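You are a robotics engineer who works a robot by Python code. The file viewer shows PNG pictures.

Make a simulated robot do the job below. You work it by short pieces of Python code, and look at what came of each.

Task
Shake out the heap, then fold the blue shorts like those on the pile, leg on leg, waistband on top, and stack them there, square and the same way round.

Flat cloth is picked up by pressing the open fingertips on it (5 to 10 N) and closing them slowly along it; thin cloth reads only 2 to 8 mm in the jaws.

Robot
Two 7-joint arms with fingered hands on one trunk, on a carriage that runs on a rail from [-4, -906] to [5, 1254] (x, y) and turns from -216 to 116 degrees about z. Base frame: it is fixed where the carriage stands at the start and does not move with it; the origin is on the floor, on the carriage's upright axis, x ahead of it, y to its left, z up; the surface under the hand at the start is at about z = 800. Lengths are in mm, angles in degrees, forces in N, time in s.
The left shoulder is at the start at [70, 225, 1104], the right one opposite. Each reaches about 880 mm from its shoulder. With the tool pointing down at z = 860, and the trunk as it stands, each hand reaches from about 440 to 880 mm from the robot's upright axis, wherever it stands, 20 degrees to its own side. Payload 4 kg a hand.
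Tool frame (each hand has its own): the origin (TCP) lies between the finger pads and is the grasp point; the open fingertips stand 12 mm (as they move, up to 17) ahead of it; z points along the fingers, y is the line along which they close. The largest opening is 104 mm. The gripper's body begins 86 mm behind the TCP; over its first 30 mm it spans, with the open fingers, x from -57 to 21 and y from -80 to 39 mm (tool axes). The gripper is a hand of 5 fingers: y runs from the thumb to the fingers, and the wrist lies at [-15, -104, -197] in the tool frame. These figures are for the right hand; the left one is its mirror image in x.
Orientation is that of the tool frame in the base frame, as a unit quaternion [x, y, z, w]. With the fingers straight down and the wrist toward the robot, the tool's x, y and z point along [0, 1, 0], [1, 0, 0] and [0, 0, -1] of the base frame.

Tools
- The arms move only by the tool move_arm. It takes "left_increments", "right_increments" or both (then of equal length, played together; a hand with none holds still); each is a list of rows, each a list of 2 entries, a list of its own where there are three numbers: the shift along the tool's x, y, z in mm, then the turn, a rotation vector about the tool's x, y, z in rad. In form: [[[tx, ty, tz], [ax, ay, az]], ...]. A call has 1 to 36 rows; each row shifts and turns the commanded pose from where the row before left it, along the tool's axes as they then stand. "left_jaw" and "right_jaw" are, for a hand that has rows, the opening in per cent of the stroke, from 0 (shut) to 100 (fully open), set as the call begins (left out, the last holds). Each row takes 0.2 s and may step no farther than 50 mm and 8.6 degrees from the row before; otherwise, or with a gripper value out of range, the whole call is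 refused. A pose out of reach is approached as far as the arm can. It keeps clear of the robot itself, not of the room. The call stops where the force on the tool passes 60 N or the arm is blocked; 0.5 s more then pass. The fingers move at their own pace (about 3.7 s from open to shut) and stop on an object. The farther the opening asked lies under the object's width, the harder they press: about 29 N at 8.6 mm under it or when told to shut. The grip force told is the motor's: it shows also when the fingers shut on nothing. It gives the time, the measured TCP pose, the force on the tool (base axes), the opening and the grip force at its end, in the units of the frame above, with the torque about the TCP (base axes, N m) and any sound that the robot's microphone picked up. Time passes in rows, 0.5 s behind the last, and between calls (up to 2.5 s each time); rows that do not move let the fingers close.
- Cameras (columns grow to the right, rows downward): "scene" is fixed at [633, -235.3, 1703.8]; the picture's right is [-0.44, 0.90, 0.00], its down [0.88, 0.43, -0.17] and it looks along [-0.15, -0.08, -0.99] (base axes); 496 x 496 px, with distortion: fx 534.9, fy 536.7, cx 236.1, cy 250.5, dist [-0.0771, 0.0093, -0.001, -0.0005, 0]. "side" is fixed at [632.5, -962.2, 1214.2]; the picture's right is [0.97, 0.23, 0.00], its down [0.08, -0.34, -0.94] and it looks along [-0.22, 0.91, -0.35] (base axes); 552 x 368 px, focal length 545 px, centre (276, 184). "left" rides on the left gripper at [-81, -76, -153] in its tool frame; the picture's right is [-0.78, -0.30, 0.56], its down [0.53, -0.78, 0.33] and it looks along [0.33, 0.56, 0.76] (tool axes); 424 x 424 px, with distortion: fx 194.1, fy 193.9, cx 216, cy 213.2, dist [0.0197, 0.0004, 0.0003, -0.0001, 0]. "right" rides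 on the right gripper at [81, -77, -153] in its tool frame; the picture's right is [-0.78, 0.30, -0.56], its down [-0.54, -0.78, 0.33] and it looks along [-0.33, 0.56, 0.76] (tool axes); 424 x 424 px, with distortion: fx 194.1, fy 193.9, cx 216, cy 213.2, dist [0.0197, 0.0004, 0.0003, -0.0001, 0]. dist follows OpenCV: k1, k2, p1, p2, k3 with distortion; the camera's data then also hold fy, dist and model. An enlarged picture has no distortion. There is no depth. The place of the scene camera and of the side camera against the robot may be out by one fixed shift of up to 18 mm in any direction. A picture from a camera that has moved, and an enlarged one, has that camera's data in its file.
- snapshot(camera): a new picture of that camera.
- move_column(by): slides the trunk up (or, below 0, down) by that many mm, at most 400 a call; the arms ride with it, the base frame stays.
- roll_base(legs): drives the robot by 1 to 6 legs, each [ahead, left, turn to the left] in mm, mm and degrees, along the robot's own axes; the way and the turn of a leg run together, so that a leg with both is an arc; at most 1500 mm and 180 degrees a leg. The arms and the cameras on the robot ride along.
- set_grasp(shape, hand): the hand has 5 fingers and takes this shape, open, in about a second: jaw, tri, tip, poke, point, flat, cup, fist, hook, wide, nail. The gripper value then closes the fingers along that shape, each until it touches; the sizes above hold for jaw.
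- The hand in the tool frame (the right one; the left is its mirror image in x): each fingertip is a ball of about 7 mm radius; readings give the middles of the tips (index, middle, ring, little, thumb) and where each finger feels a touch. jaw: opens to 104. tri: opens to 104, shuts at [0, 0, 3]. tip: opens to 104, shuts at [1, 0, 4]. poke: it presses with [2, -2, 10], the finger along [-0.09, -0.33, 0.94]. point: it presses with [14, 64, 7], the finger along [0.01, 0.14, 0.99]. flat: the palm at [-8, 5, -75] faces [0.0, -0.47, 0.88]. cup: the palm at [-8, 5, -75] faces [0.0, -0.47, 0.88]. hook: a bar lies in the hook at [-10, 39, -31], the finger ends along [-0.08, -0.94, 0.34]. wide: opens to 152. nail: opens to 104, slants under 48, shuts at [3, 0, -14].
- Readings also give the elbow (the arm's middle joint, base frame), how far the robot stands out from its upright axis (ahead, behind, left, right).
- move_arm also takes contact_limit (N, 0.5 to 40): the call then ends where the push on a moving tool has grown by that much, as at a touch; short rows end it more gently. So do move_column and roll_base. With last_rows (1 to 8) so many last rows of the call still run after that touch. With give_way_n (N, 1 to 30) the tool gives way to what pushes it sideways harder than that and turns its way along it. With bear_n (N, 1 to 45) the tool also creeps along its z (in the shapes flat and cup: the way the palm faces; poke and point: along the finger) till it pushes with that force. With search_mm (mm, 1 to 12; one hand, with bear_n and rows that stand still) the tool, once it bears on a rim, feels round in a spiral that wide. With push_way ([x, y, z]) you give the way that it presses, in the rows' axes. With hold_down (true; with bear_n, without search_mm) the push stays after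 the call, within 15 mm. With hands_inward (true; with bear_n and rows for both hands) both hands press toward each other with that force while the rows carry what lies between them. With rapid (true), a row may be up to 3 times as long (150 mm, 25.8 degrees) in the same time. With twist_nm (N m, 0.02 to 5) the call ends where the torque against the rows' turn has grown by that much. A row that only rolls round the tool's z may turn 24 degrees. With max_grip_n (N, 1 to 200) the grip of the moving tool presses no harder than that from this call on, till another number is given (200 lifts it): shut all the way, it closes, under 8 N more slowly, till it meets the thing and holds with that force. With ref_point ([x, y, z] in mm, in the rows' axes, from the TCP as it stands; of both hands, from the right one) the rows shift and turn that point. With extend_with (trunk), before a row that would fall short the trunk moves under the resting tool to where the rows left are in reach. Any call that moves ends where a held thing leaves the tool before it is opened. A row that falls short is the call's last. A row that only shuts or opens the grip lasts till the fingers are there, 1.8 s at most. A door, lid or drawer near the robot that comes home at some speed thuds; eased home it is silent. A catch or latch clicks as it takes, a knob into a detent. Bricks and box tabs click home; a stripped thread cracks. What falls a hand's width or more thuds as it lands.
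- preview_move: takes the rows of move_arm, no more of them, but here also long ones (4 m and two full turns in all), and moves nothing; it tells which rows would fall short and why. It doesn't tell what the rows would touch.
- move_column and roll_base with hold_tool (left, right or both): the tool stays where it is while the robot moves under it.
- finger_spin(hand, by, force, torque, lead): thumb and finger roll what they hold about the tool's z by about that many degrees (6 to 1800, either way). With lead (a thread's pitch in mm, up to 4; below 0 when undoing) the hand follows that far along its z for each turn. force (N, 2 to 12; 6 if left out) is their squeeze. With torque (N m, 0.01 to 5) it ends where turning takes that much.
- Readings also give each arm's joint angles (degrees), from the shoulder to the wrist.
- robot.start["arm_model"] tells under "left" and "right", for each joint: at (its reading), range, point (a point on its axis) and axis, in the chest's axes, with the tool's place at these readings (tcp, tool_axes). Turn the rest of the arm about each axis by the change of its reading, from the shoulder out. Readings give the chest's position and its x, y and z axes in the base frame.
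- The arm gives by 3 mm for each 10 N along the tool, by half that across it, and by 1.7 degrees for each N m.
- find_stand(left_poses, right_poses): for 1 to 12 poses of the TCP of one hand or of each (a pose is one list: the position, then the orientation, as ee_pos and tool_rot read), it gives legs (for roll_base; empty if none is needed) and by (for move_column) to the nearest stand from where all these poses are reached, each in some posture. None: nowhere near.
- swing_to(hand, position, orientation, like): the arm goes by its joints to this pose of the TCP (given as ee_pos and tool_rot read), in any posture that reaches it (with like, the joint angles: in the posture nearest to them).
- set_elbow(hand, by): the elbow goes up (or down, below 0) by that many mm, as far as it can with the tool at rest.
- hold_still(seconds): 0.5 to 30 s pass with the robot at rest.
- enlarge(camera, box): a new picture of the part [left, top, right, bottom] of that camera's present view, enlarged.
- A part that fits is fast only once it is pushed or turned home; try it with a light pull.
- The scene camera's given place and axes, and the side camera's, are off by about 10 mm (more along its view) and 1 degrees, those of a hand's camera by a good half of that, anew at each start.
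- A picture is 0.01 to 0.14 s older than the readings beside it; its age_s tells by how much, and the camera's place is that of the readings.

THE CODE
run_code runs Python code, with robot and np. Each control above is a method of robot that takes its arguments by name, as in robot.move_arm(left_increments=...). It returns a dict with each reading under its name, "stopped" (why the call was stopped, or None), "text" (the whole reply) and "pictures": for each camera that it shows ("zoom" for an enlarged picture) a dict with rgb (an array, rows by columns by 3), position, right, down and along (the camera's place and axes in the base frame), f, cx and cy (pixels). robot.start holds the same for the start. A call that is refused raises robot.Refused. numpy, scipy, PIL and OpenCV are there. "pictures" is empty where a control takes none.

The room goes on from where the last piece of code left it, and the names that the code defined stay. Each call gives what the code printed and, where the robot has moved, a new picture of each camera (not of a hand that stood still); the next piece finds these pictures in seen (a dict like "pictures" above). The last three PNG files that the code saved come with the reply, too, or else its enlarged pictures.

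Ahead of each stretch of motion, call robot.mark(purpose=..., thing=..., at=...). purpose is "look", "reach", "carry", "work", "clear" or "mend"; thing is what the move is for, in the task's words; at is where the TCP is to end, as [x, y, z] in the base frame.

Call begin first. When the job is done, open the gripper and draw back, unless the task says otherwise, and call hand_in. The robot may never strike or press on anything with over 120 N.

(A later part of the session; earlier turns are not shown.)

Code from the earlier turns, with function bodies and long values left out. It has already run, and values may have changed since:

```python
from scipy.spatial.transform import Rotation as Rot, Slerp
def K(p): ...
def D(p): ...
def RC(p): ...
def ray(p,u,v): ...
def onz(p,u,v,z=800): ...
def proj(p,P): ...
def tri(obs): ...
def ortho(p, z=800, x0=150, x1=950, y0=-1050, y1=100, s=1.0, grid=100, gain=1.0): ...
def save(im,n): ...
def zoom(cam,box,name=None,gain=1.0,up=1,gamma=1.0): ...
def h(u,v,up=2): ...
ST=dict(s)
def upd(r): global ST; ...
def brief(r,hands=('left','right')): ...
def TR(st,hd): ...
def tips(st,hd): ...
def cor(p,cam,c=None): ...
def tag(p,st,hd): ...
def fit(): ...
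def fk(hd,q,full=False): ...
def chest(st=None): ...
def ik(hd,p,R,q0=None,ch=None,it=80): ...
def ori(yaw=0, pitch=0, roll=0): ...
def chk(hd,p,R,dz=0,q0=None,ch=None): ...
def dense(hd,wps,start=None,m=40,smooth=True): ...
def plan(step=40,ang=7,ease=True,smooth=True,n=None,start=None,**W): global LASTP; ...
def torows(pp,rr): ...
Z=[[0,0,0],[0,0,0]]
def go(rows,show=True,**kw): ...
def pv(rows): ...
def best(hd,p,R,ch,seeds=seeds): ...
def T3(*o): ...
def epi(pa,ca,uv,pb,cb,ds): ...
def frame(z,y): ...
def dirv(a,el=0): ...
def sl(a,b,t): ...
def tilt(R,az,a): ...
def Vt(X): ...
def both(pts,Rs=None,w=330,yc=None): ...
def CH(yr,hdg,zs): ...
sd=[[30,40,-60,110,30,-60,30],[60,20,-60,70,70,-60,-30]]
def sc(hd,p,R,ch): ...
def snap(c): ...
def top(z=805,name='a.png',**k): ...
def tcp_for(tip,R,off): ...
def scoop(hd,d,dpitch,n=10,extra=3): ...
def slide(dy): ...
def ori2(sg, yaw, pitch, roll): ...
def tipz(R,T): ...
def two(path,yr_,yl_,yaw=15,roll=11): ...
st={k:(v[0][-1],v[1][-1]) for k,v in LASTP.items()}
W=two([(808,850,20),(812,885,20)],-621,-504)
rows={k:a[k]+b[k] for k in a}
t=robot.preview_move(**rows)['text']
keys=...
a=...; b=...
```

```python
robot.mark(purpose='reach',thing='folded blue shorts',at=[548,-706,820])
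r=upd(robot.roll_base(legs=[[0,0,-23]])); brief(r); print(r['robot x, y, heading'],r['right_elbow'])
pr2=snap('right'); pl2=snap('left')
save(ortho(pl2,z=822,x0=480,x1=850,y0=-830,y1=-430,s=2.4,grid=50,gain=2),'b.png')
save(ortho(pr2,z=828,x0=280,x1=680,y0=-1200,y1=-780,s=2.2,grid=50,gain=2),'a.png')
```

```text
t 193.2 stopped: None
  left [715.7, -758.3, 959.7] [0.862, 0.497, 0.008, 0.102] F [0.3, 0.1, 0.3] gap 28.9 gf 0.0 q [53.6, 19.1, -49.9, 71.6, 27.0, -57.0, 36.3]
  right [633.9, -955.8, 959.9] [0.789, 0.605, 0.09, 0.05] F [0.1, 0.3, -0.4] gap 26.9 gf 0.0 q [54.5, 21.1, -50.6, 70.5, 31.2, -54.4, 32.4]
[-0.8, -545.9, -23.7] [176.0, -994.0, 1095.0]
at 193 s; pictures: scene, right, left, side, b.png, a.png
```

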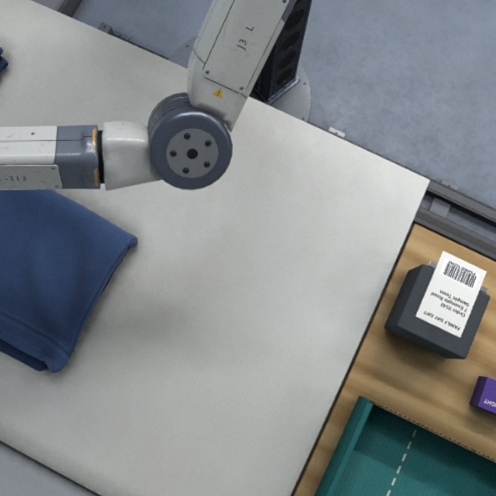

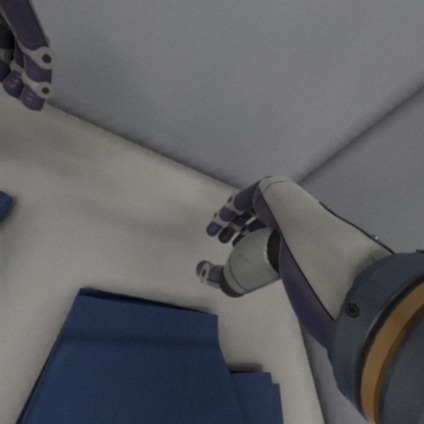

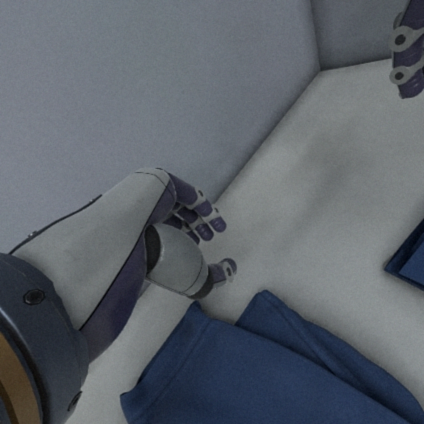

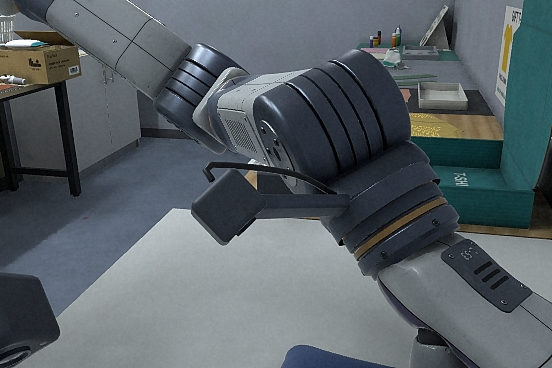

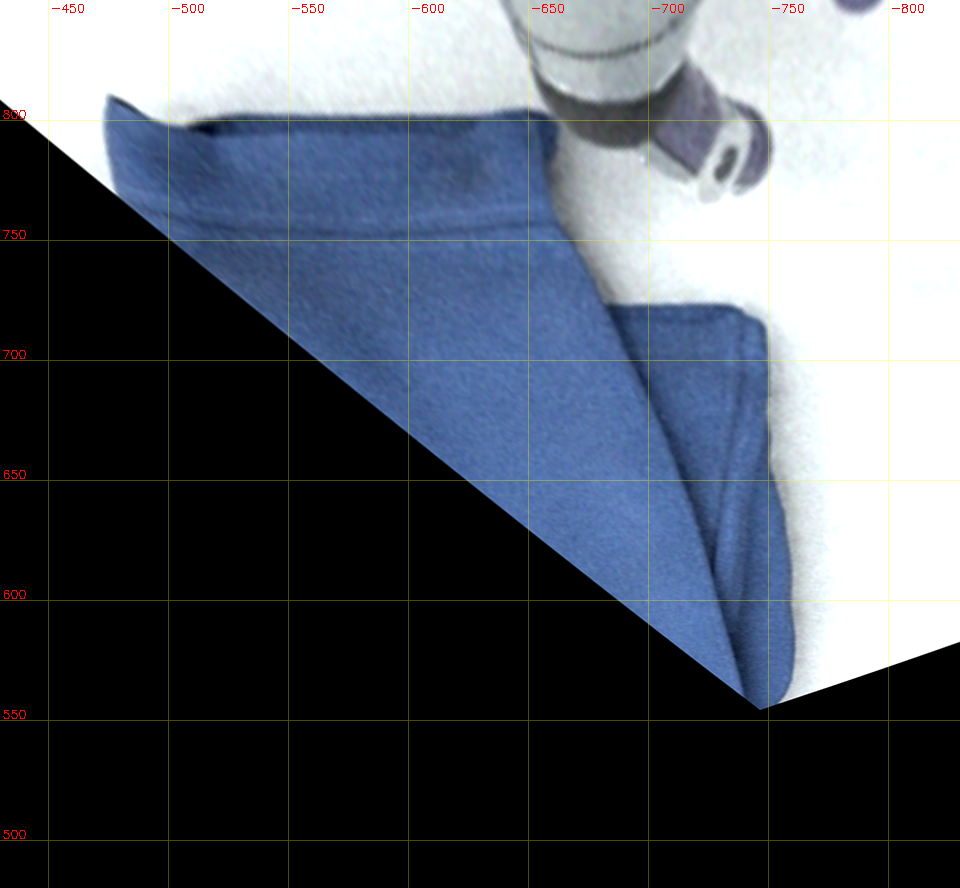

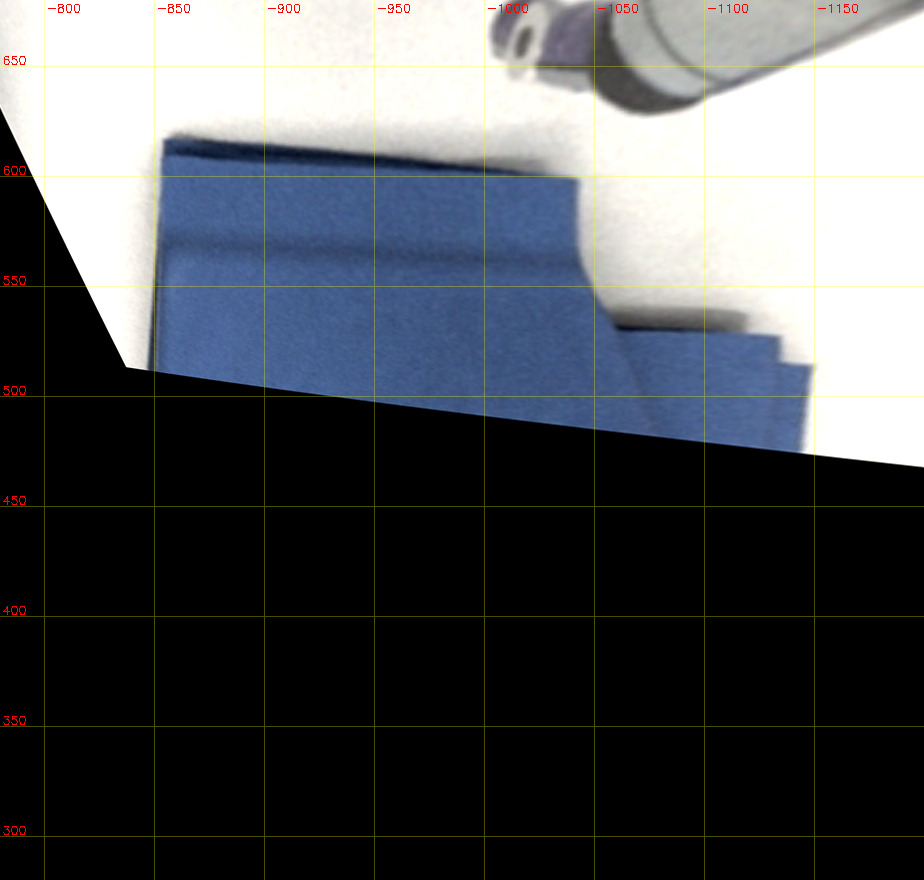

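```python
YW,RO=12,4
RRg=ori2(1,YW,11,RO); RLg=ori2(-1,YW,11,RO)
pL,RL=TR(ST,'left'); pR,RR=TR(ST,'right')
rows=plan(step=34,ang=7,right=[([580,-790,925],sl(RR,RRg,0.7)),([552,-708,880],RRg),([549,-701,858],RRg)],left=[([610,-580,925],sl(RL,RLg,0.7)),([559,-508,880],RLg),([555,-502,858],RLg)])
t=robot.preview_move(**rows)['text']; print(t)
if t.startswith('every row'):
    r=go(rows,left_jaw=56,right_jaw=56)
    print(tips(ST,'left').round(1),tips(ST,'right').round(1))
    za_=tag(zoom('right',[40,110,300,370],'a.png',2.4,2),ST,'right'); zb_=tag(zoom('left',[140,110,400,370],'b.png',2.2,2),ST,'left')
    save(ortho(snap('left'),z=815,x0=480,x1=850,y0=-830,y1=-430,s=2.4,grid=50,gain=2),'c.png')
```

```text
every row is in reach
left fingertips at the last pose, as now bent (base frame): [[573.0, -512.0, 860.0], [577.0, -496.0, 858.0], [580.0, -480.0, 860.0], [582.0, -463.0, 871.0], [535.0, -499.0, 851.0]]
right fingertips at the last pose, as now bent (base frame): [[567.0, -691.0, 859.0], [571.0, -708.0, 858.0], [573.0, -724.0, 861.0], [576.0, -741.0, 872.0], [529.0, -705.0, 851.0]]
t 195.8 stopped: None
  right [548.1, -701.6, 858.2] [0.63, 0.769, 0.101, 0.037] F [0.7, 0.4, -0.3] gap 57.3 gf 0.0 q [39.2, 13.7, -63.7, 86.9, 20.2, -49.1, 32.5]
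  left [554.3, -502.5, 857.7] [0.771, 0.628, 0.038, 0.1] F [0.1, 0.0, 0.3] gap 56.6 gf 0.0 q [8.7, 53.5, -41.0, 118.9, -0.2, -61.6, 73.8]
   left joints allow a turn about the tool's z of [50.0, -100.0]
   right joints allow a turn about the tool's z of [60.0, -120.0]
[[ 588.6 -515.5  861.3]
 [ 592.2 -498.7  860.6]
 [ 596.6 -483.2  862.8]
 [ 597.9 -467.5  874.5]
 [ 519.6 -495.8  847. ]] [[ 581.7 -688.6  861.6]
 [ 586.1 -705.5  861.1]
 [ 589.8 -722.7  863.5]
 [ 591.4 -736.8  875.4]
 [ 512.4 -707.9  848.3]]
at 196 s; pictures: scene, right, left, side, a.png, b.png, c.png
```

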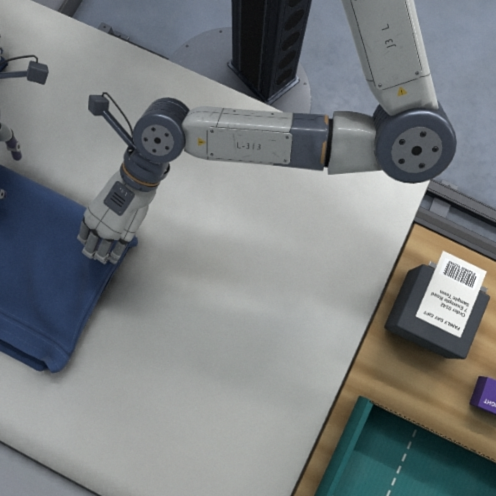

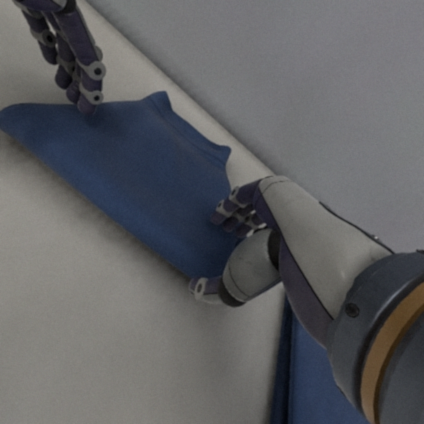

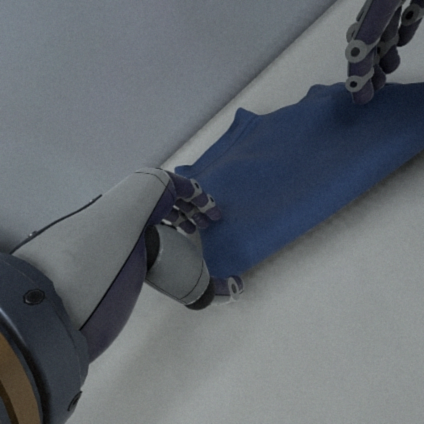

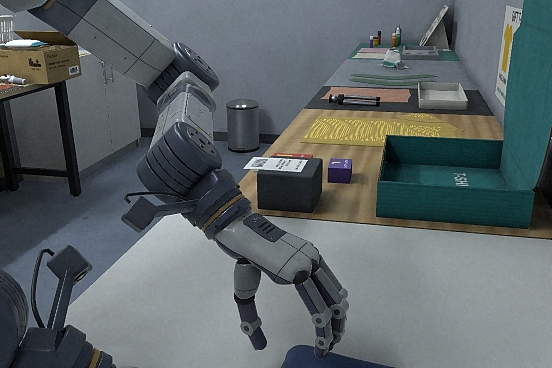

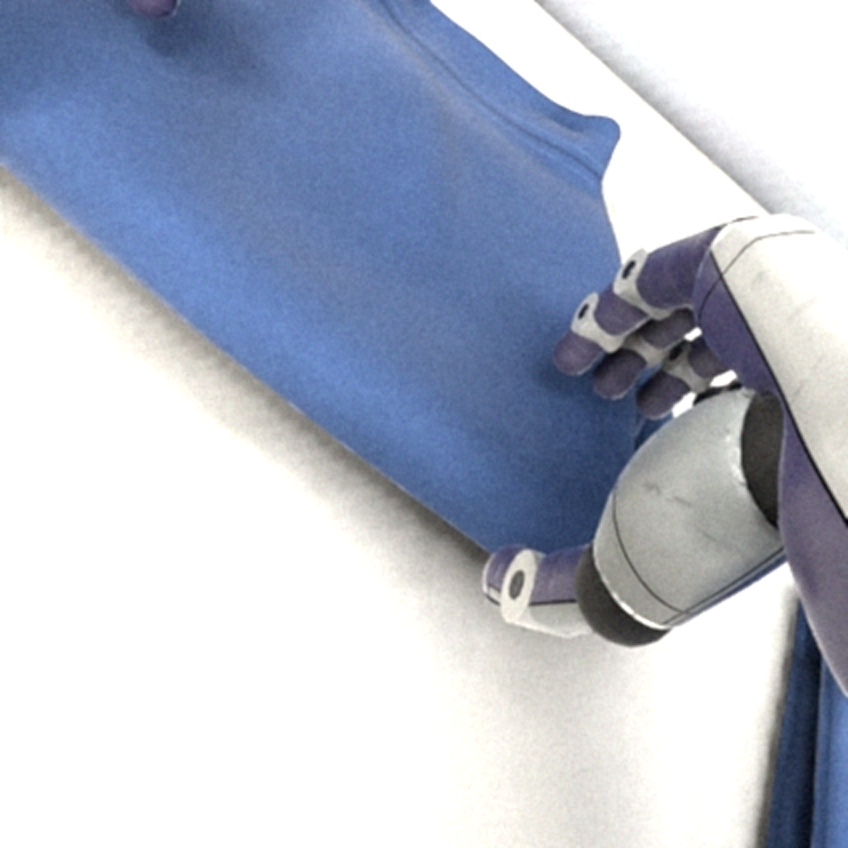

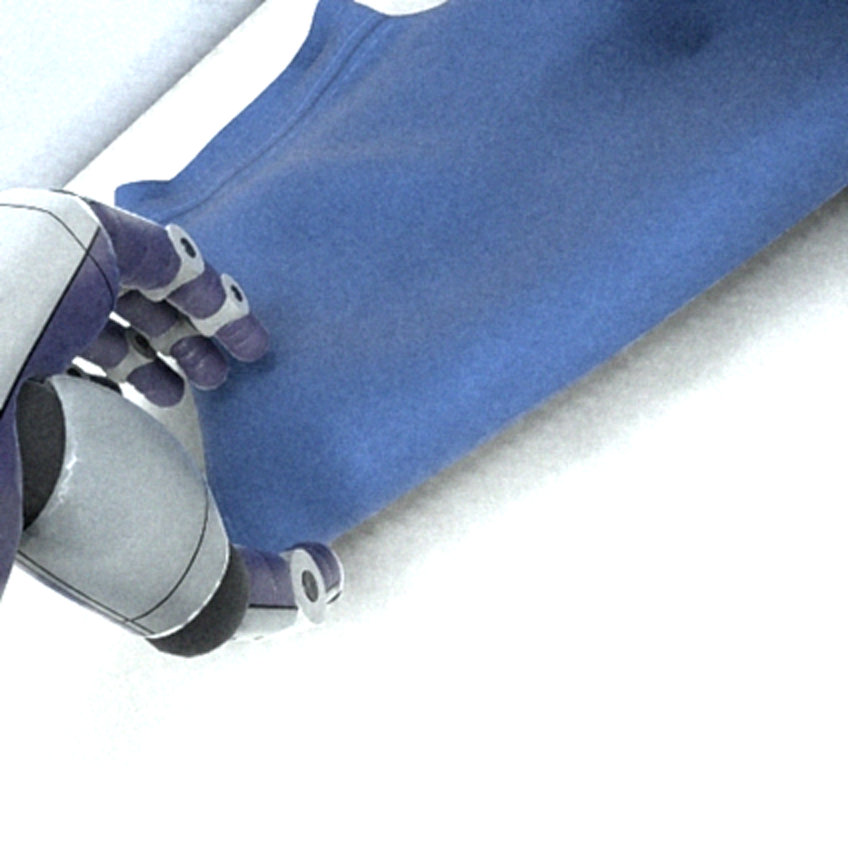

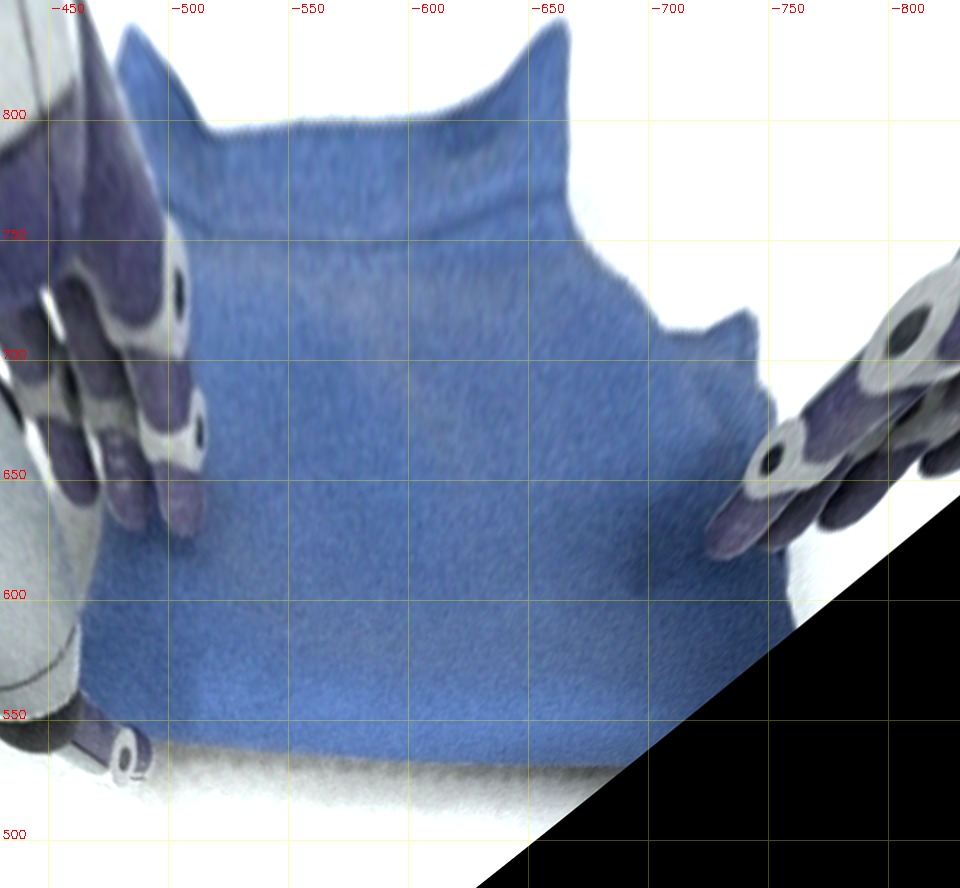

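```python
rows=plan(step=10,ease=False,right=[([548,-701,821],RRg)],left=[([556,-502,822],RLg)])
r=go(rows,show=False)
def down(hd): return TR(ST,hd)[1].inv().apply([0,0,-1]).round(3).tolist()
r=go({'left_increments':[Z]*4,'right_increments':[Z]*4},bear_n=7)
print(tips(ST,'left').round(1),tips(ST,'right').round(1))
pL,RL=TR(ST,'left'); pR,RR=TR(ST,'right')
rows=plan(n=9,ease=False,right=[(pR+[22,4,-2.5],ori2(1,YW,27,RO))],left=[(pL+[22,-4,-2.5],ori2(-1,YW,27,RO))])
for k in rows: rows[k]+=[Z]*4
r=go(rows,left_jaw=0,right_jaw=0,bear_n=7)
print(tips(ST,'left').round(1),tips(ST,'right').round(1))
za_=tag(zoom('right',[40,110,300,370],'a.png',2.4,2),ST,'right'); zb_=tag(zoom('left',[140,110,400,370],'b.png',2.2,2),ST,'left')
```

```text
t 198.4 stopped: None
  left [557.0, -503.7, 819.5] [0.772, 0.627, 0.037, 0.099] F [-1.1, 1.2, 8.5] gap 58.5 gf 0.1 q [7.3, 50.2, -41.9, 112.5, -3.8, -56.8, 74.4]
  right [548.3, -700.1, 819.2] [0.626, 0.772, 0.101, 0.037] F [-1.1, -1.0, 5.7] gap 57.3 gf 0.0 q [37.1, 12.2, -64.5, 80.7, 19.0, -43.0, 31.1]
   left_mean force [-0.7, 0.59, 4.64]
   left_touch [None, None, None, None, [-2.4, -42.7, 11.9]]
   right_mean force [-0.53, -0.93, 4.46]
   right_touch [None, None, None, None, [2.1, -41.1, 11.1]]
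   left joints allow a turn about the tool's z of [60.0, -120.0]
   right joints allow a turn about the tool's z of [50.0, -30.0]
[[ 591.3 -516.8  823. ]
 [ 595.  -500.   822.3]
 [ 598.7 -484.3  825.3]
 [ 600.8 -468.9  836.2]
 [ 522.3 -496.9  808.9]] [[ 581.8 -686.8  822.6]
 [ 586.2 -704.5  821.4]
 [ 590.2 -720.8  824.6]
 [ 592.  -734.9  836.5]
 [ 512.7 -706.8  809.3]]
t 201.6 stopped: None
  right [569.7, -695.9, 821.1] [0.616, 0.749, 0.21, 0.127] F [-0.9, 1.2, 3.9] gap 0.0 gf 29.2 q [27.6, 10.1, -56.8, 78.4, -0.6, -25.1, 36.3]
  left [578.1, -507.7, 820.3] [0.747, 0.617, 0.126, 0.213] F [-1.2, -1.4, 6.7] gap 0.0 gf 28.9 q [-0.8, 44.1, -37.6, 108.0, -33.4, -49.1, 88.0]
   left_mean force [-1.12, -0.5, 6.28]
   right_mean force [-1.49, 0.43, 5.31]
   left joints allow a turn about the tool's z of [320.0, -130.0]
   right joints allow a turn about the tool's z of [30.0, -160.0]
[[ 580.7 -517.2  819.4]
 [ 586.3 -499.5  817.6]
 [ 586.6 -481.   818.3]
 [ 582.2 -464.8  828. ]
 [ 567.  -508.4  810.9]] [[ 572.3 -689.   819.2]
 [ 576.4 -700.4  819.6]
 [ 576.5 -722.9  819.2]
 [ 573.9 -738.9  829.1]
 [ 555.6 -696.9  810.4]]
at 202 s; pictures: scene, right, left, side, a.png, b.png
```

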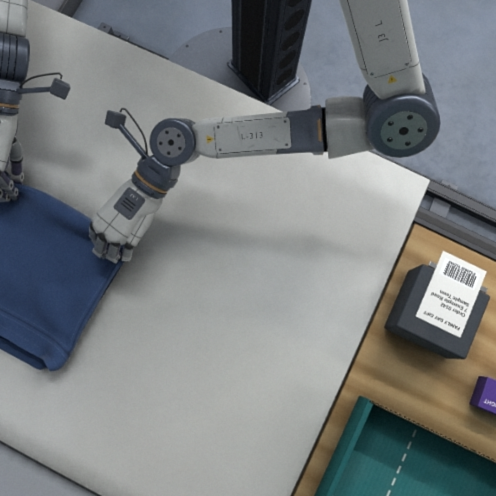

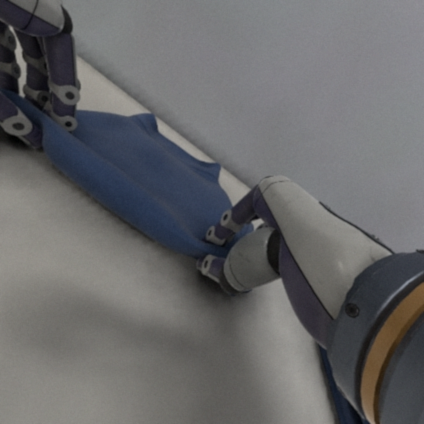

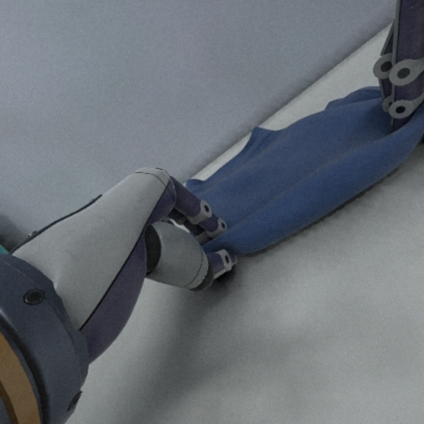

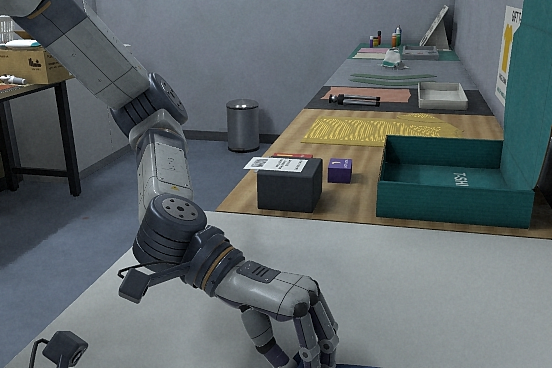

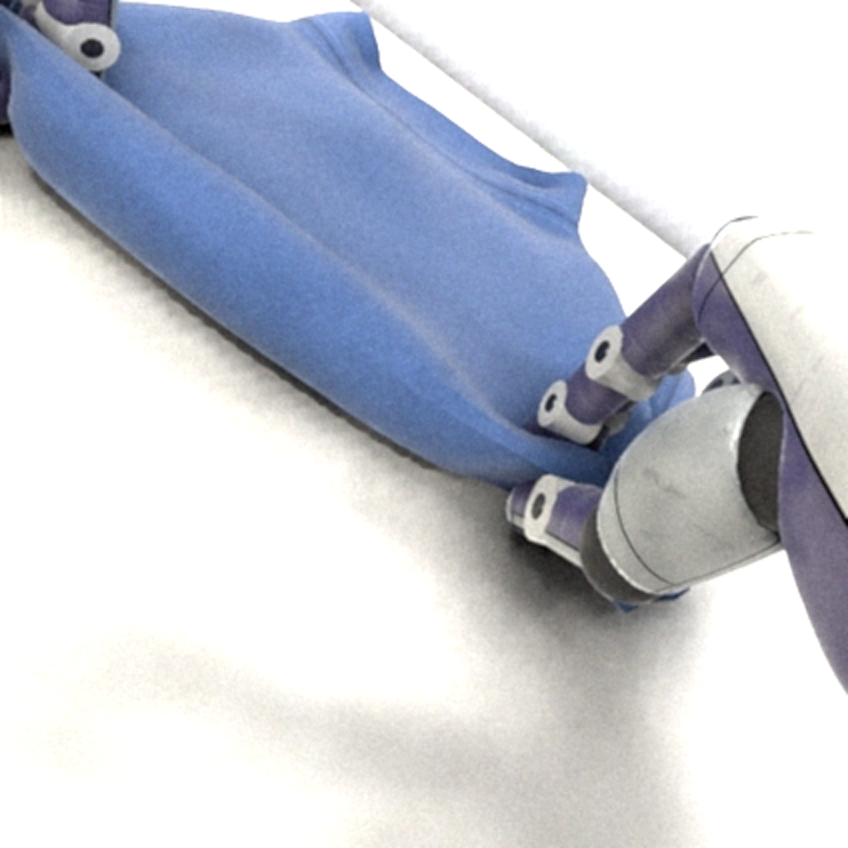

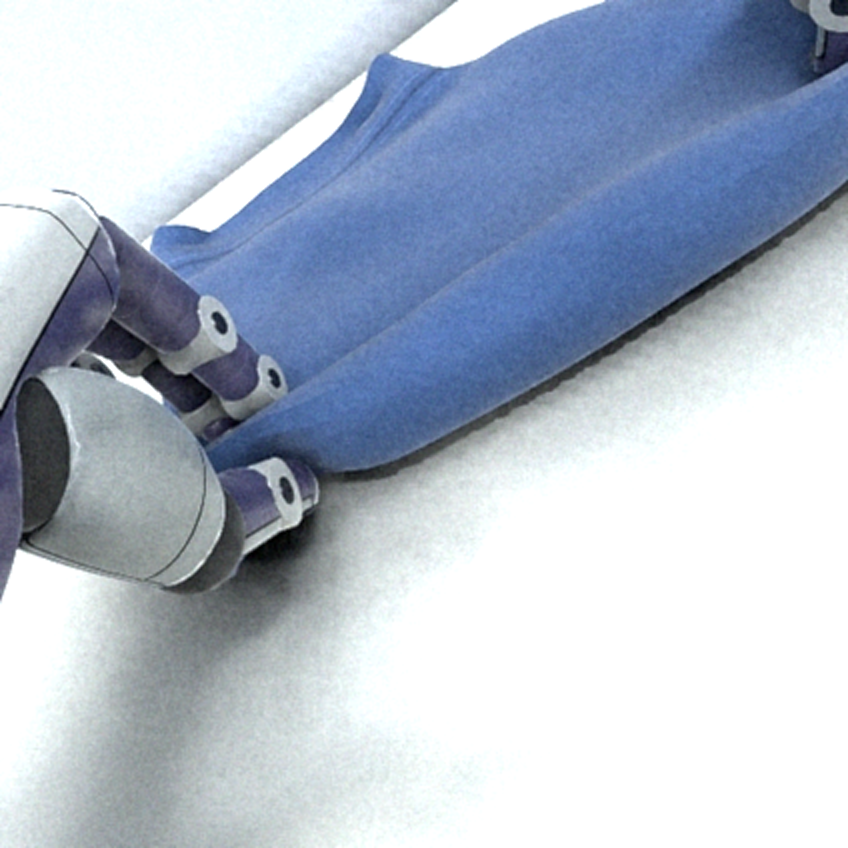

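```python
def pair(path,off=(0,0)):
    # path: (x of left TCP, y shift, z, pitch, dx of right TCP)
    return dict(left=[([x,-507+dy,z],ori2(-1,YW,p,RO)) for x,dy,z,p,dx in path],right=[([x+dx,-697+dy,z],ori2(1,YW,p,RO)) for x,dy,z,p,dx in path])
rows=plan(step=22,ang=5,**pair([(590,0,870,24,-8),(640,0,980,15,-8),(680,-10,1105,10,-8)]))
t=robot.preview_move(**rows)['text']; print(t)
if t.startswith('every row'):
    robot.mark(purpose='carry',thing='folded blue shorts (to the pile)',at=[368,-1072,856])
    r=go(rows)
    za_=tag(zoom('right',[0,150,274,424],'a.png',2.4,2),ST,'right'); zb_=tag(zoom('left',[150,150,424,424],'b.png',2.2,2),ST,'left')
```

```text
every row is in reach
left fingertips at the last pose, as now bent (base frame): [[685.0, -525.0, 1098.0], [687.0, -508.0, 1097.0], [689.0, -490.0, 1099.0], [688.0, -473.0, 1111.0], [667.0, -516.0, 1096.0]]
right fingertips at the last pose, as now bent (base frame): [[675.0, -701.0, 1098.0], [679.0, -712.0, 1097.0], [679.0, -735.0, 1099.0], [680.0, -750.0, 1110.0], [657.0, -710.0, 1095.0]]
t 205.2 stopped: None
  left [681.5, -517.8, 1101.5] [0.771, 0.629, 0.036, 0.091] F [-0.3, -1.1, -0.8] gap 0.0 gf 29.3 q [47.0, 51.2, -33.1, 111.0, 36.1, -83.7, 48.8]
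  right [672.9, -707.9, 1100.4] [0.631, 0.769, 0.095, 0.034] F [-0.1, 1.0, -1.6] gap 0.0 gf 28.9 q [69.0, -0.3, -53.8, 67.9, 42.1, -65.6, 20.6]
   left joints allow a turn about the tool's z of [210.0, -120.0]
   right joints allow a turn about the tool's z of [70.0, -60.0]
at 206 s; pictures: scene, right, left, side, a.png, b.png
```

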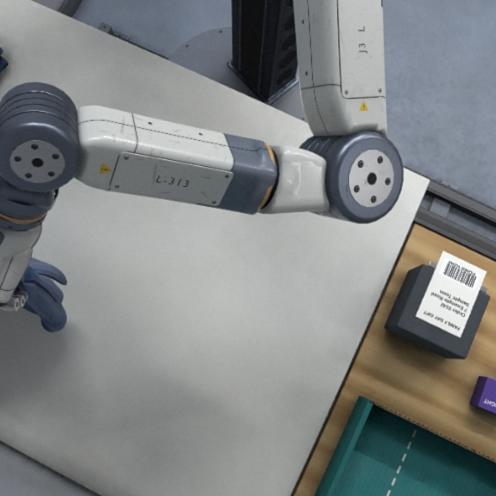

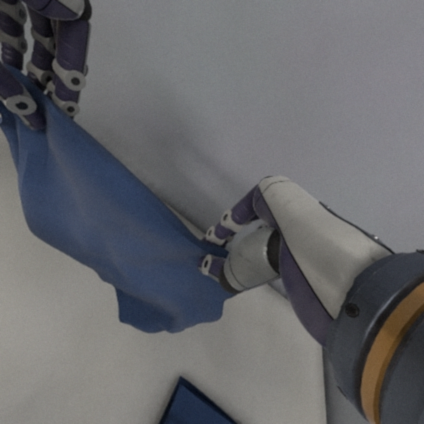

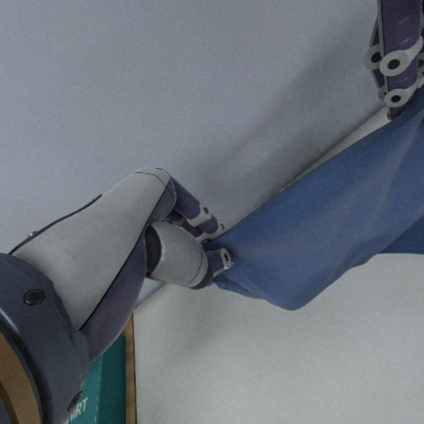

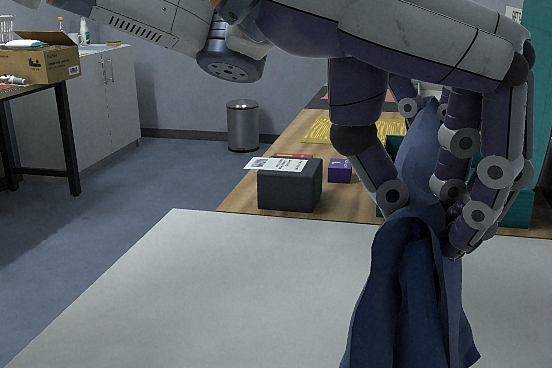

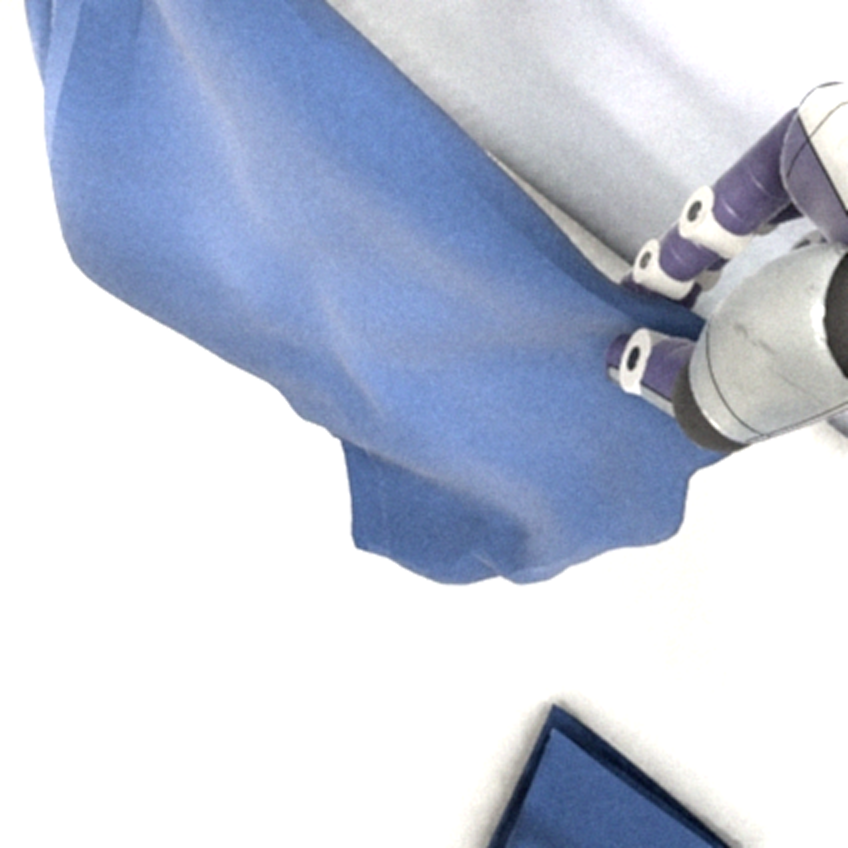

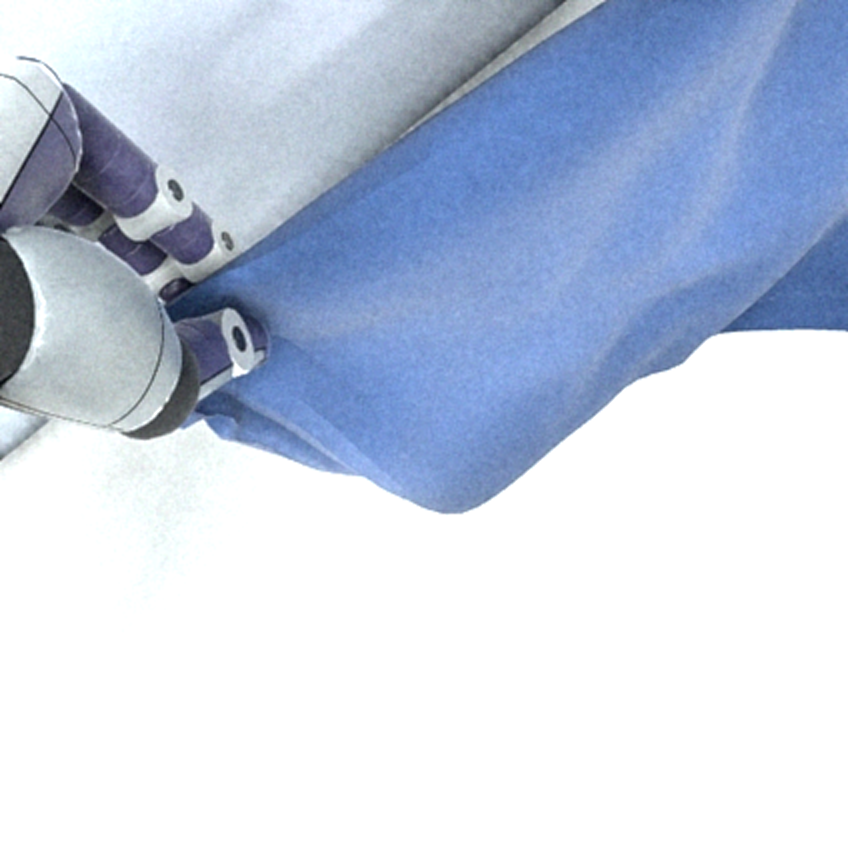

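```python
z1=zoom('side',[300,160,552,368],'a.png',2.6,2)
z2=zoom('scene',[0,240,110,350],'b.png',2.2,2)
T3(('right',za_,h(356,546)),('left',zb_,h(848,330)))
for n,uv in (('hemR',(356,546)),('hemL',(75,265)),('hemmid',(340,440))):
    q=cor(za_,'right'); print(n,[onz(q,*h(*uv),z).round().tolist() for z in (880,910,940)])
q=cor(zb_,'left'); print('hemL',[onz(q,*h(450,512),z).round().tolist() for z in (880,910,940,970)])
```

```text
[ 621. -693.  886.] [3.0, 3.0]
hemR [[619.0, -694.0, 880.0], [614.0, -691.0, 910.0], [608.0, -688.0, 940.0]]
hemL [[651.0, -503.0, 880.0], [643.0, -516.0, 910.0], [635.0, -529.0, 940.0]]
hemmid [[653.0, -655.0, 880.0], [645.0, -655.0, 910.0], [637.0, -656.0, 940.0]]
hemL [[655.0, -506.0, 880.0], [648.0, -510.0, 910.0], [641.0, -515.0, 940.0], [633.0, -519.0, 970.0]]
at 207 s; pictures: a.png, b.png
```

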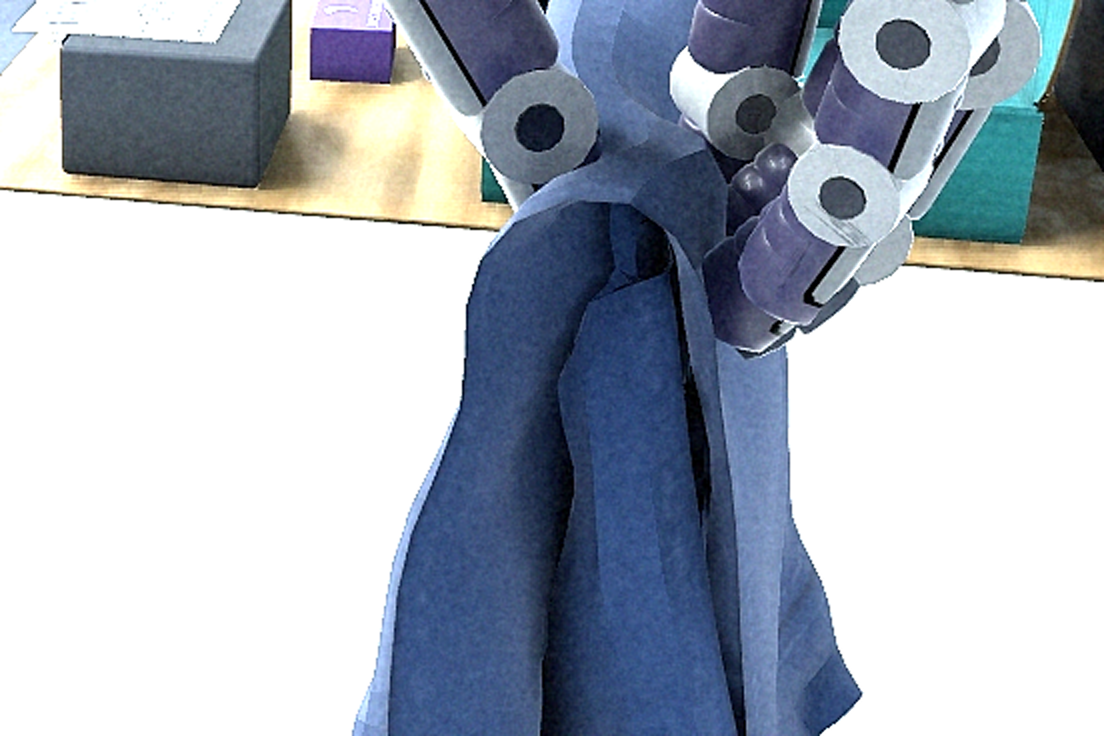

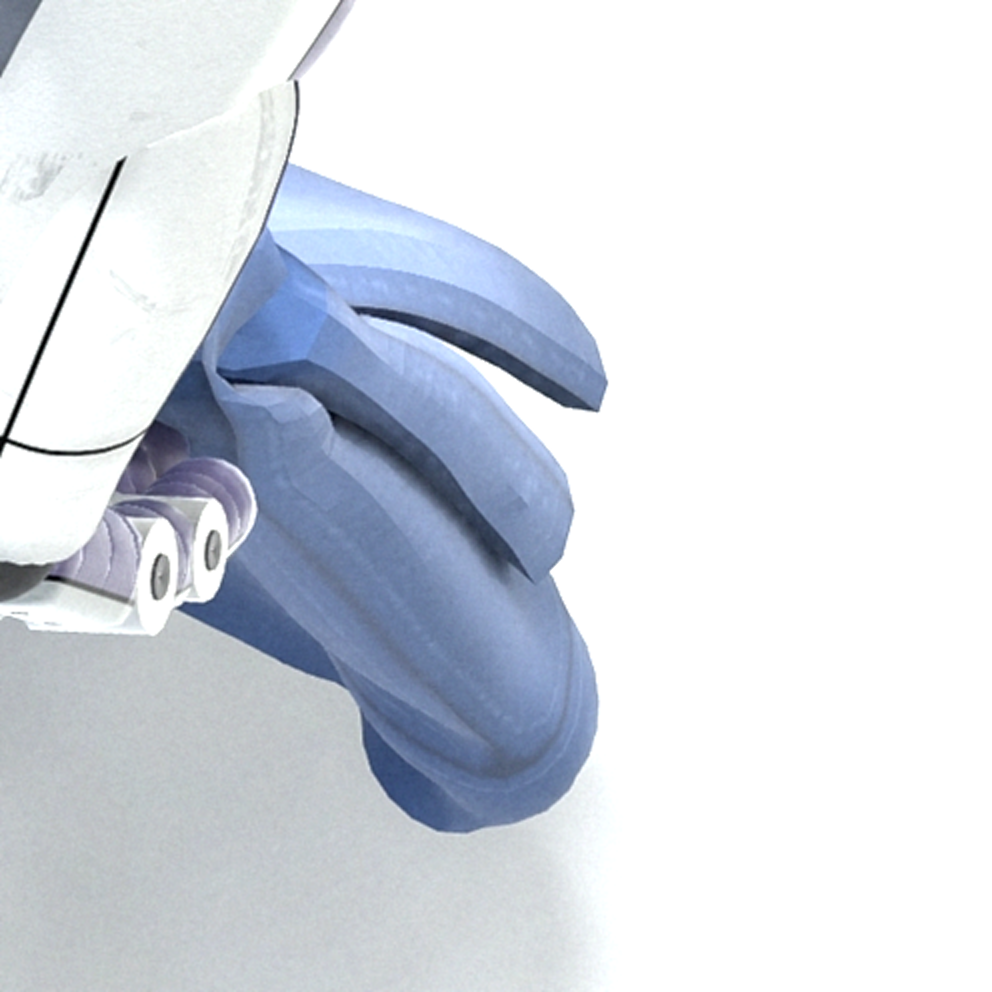

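```python
path=[(665,-200,1120,12,-8),(640,-400,1110,15,-8),(622,-424,1070,17,-8),(598,-420,1036,18,-8),(562,-382,995,20,-8),(470,-379,915,24,-9),(402,-379,868,26,-9),(381,-379,856,26,-9)]
full=plan(step=26,ang=5,**pair(path)); print(len(full['left_increments']))
W=pair(path); pvr={k+'_increments':torows(np.array([TR(ST,k)[0]]+[w[0] for w in v]),Rot.concatenate([TR(ST,k)[1]]+[w[1] for w in v])) for k,v in W.items()}
t=robot.preview_move(**pvr)['text']; print(t)
if t.startswith('every row'):
    rows=plan(step=28,ang=5,**pair(path[:5]))
    robot.mark(purpose='carry',thing='folded blue shorts (onto the pile)',at=[372,-1076,856])
    r=go(rows); print(r['right_elbow'])
    za_=tag(zoom('right',[0,150,274,424],'a.png',2.4,2),ST,'right'); zb_=tag(zoom('left',[150,150,424,424],'b.png',2.2,2),ST,'left')
```

```text
32
every row is in reach
left fingertips at the last pose, as now bent (base frame): [[385.0, -894.0, 857.0], [388.0, -877.0, 854.0], [388.0, -860.0, 856.0], [385.0, -842.0, 866.0], [370.0, -885.0, 850.0]]
right fingertips at the last pose, as now bent (base frame): [[376.0, -1071.0, 856.0], [379.0, -1082.0, 856.0], [377.0, -1104.0, 855.0], [377.0, -1120.0, 866.0], [359.0, -1079.0, 848.0]]
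t 211.3 stopped: None
  left [561.2, -888.6, 996.4] [0.761, 0.622, 0.087, 0.162] F [-0.2, -1.9, -0.6] gap 0.0 gf 29.3 q [70.2, 2.2, -87.0, 79.5, 12.1, -85.8, 94.0]
  right [555.1, -1080.3, 996.4] [0.622, 0.761, 0.16, 0.087] F [0.0, 1.4, -0.2] gap 0.0 gf 28.9 q [47.0, 36.1, -30.6, 68.9, 77.9, -51.4, -31.9]
   left joints allow a turn about the tool's z of [80.0, -60.0]
   right joints allow a turn about the tool's z of [160.0, -50.0]
[93.0, -1050.0, 1093.0]
at 212 s; pictures: scene, right, left, side, a.png, b.png
```

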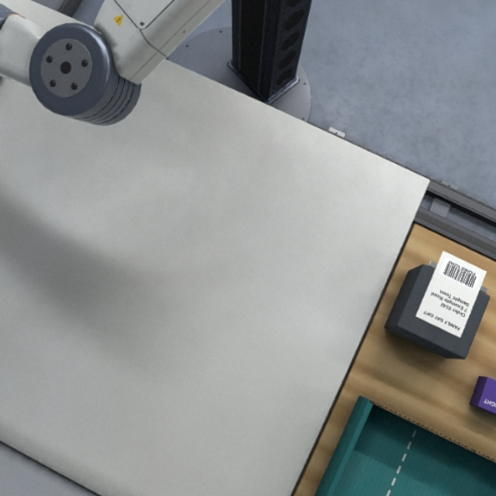

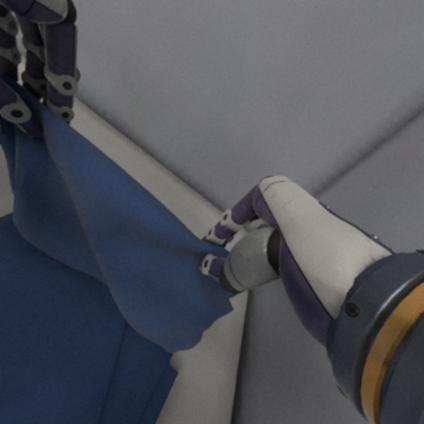

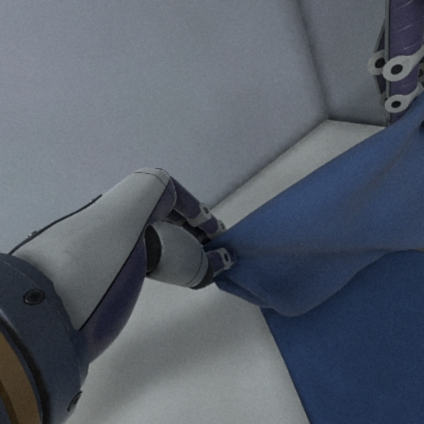

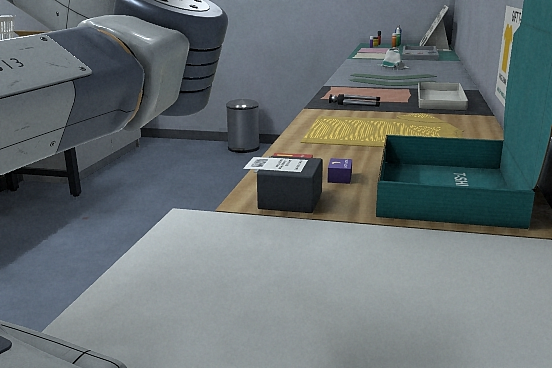

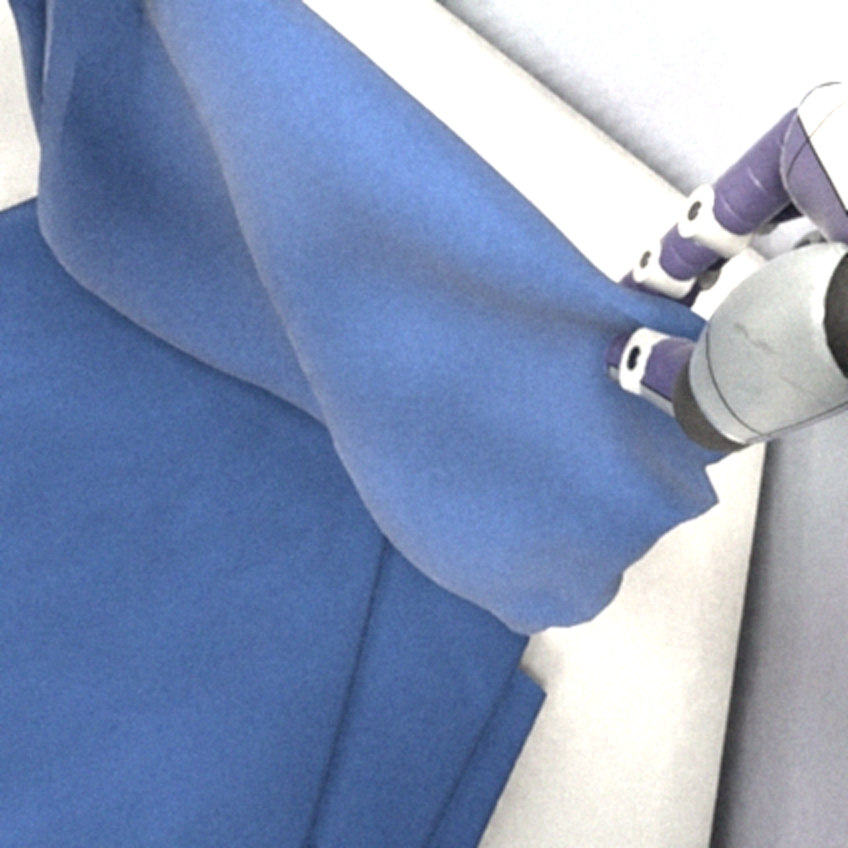

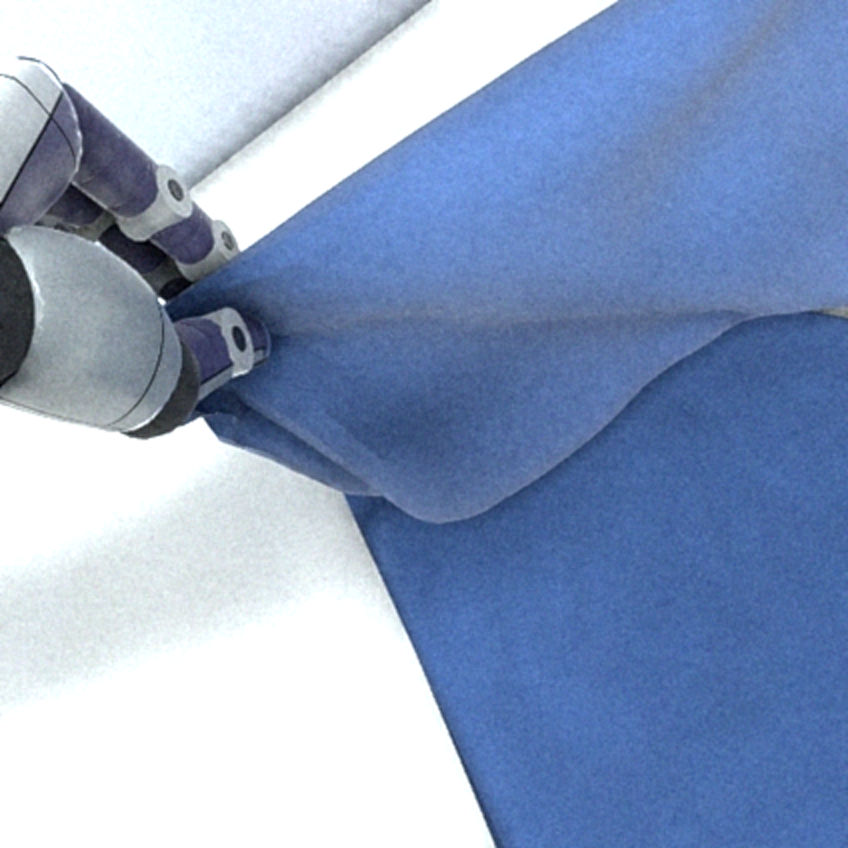

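```python
rows=plan(step=20,ang=5,**pair(path[5:7]+[(388,-379,861,26,-9)]))
r=go(rows); print(r['right_elbow'],r['left_elbow'])
za_=tag(zoom('right',[0,60,364,424],'a.png',2.4,2),ST,'right'); zb_=tag(zoom('left',[100,60,424,384],'b.png',2.2,2),ST,'left')
```

```text
t 214.7 stopped: None
  left [388.2, -887.1, 862.5] [0.75, 0.619, 0.118, 0.202] F [1.1, -0.4, 1.5] gap 0.0 gf 29.0 q [42.3, -8.3, -92.4, 78.8, -20.4, -96.9, 102.2]
  right [379.5, -1075.7, 861.3] [0.618, 0.751, 0.201, 0.121] F [1.0, 0.3, 0.3] gap 0.0 gf 28.8 q [4.6, 46.3, -11.9, 86.7, 99.8, -36.3, -58.2]
   left joints allow a turn about the tool's z of [120.0, -10.0]
   right joints allow a turn about the tool's z of [10.0, -140.0]
[-91.0, -1025.0, 1037.0] [330.0, -528.0, 1026.0]
at 215 s; pictures: scene, right, left, side, a.png, b.png
```

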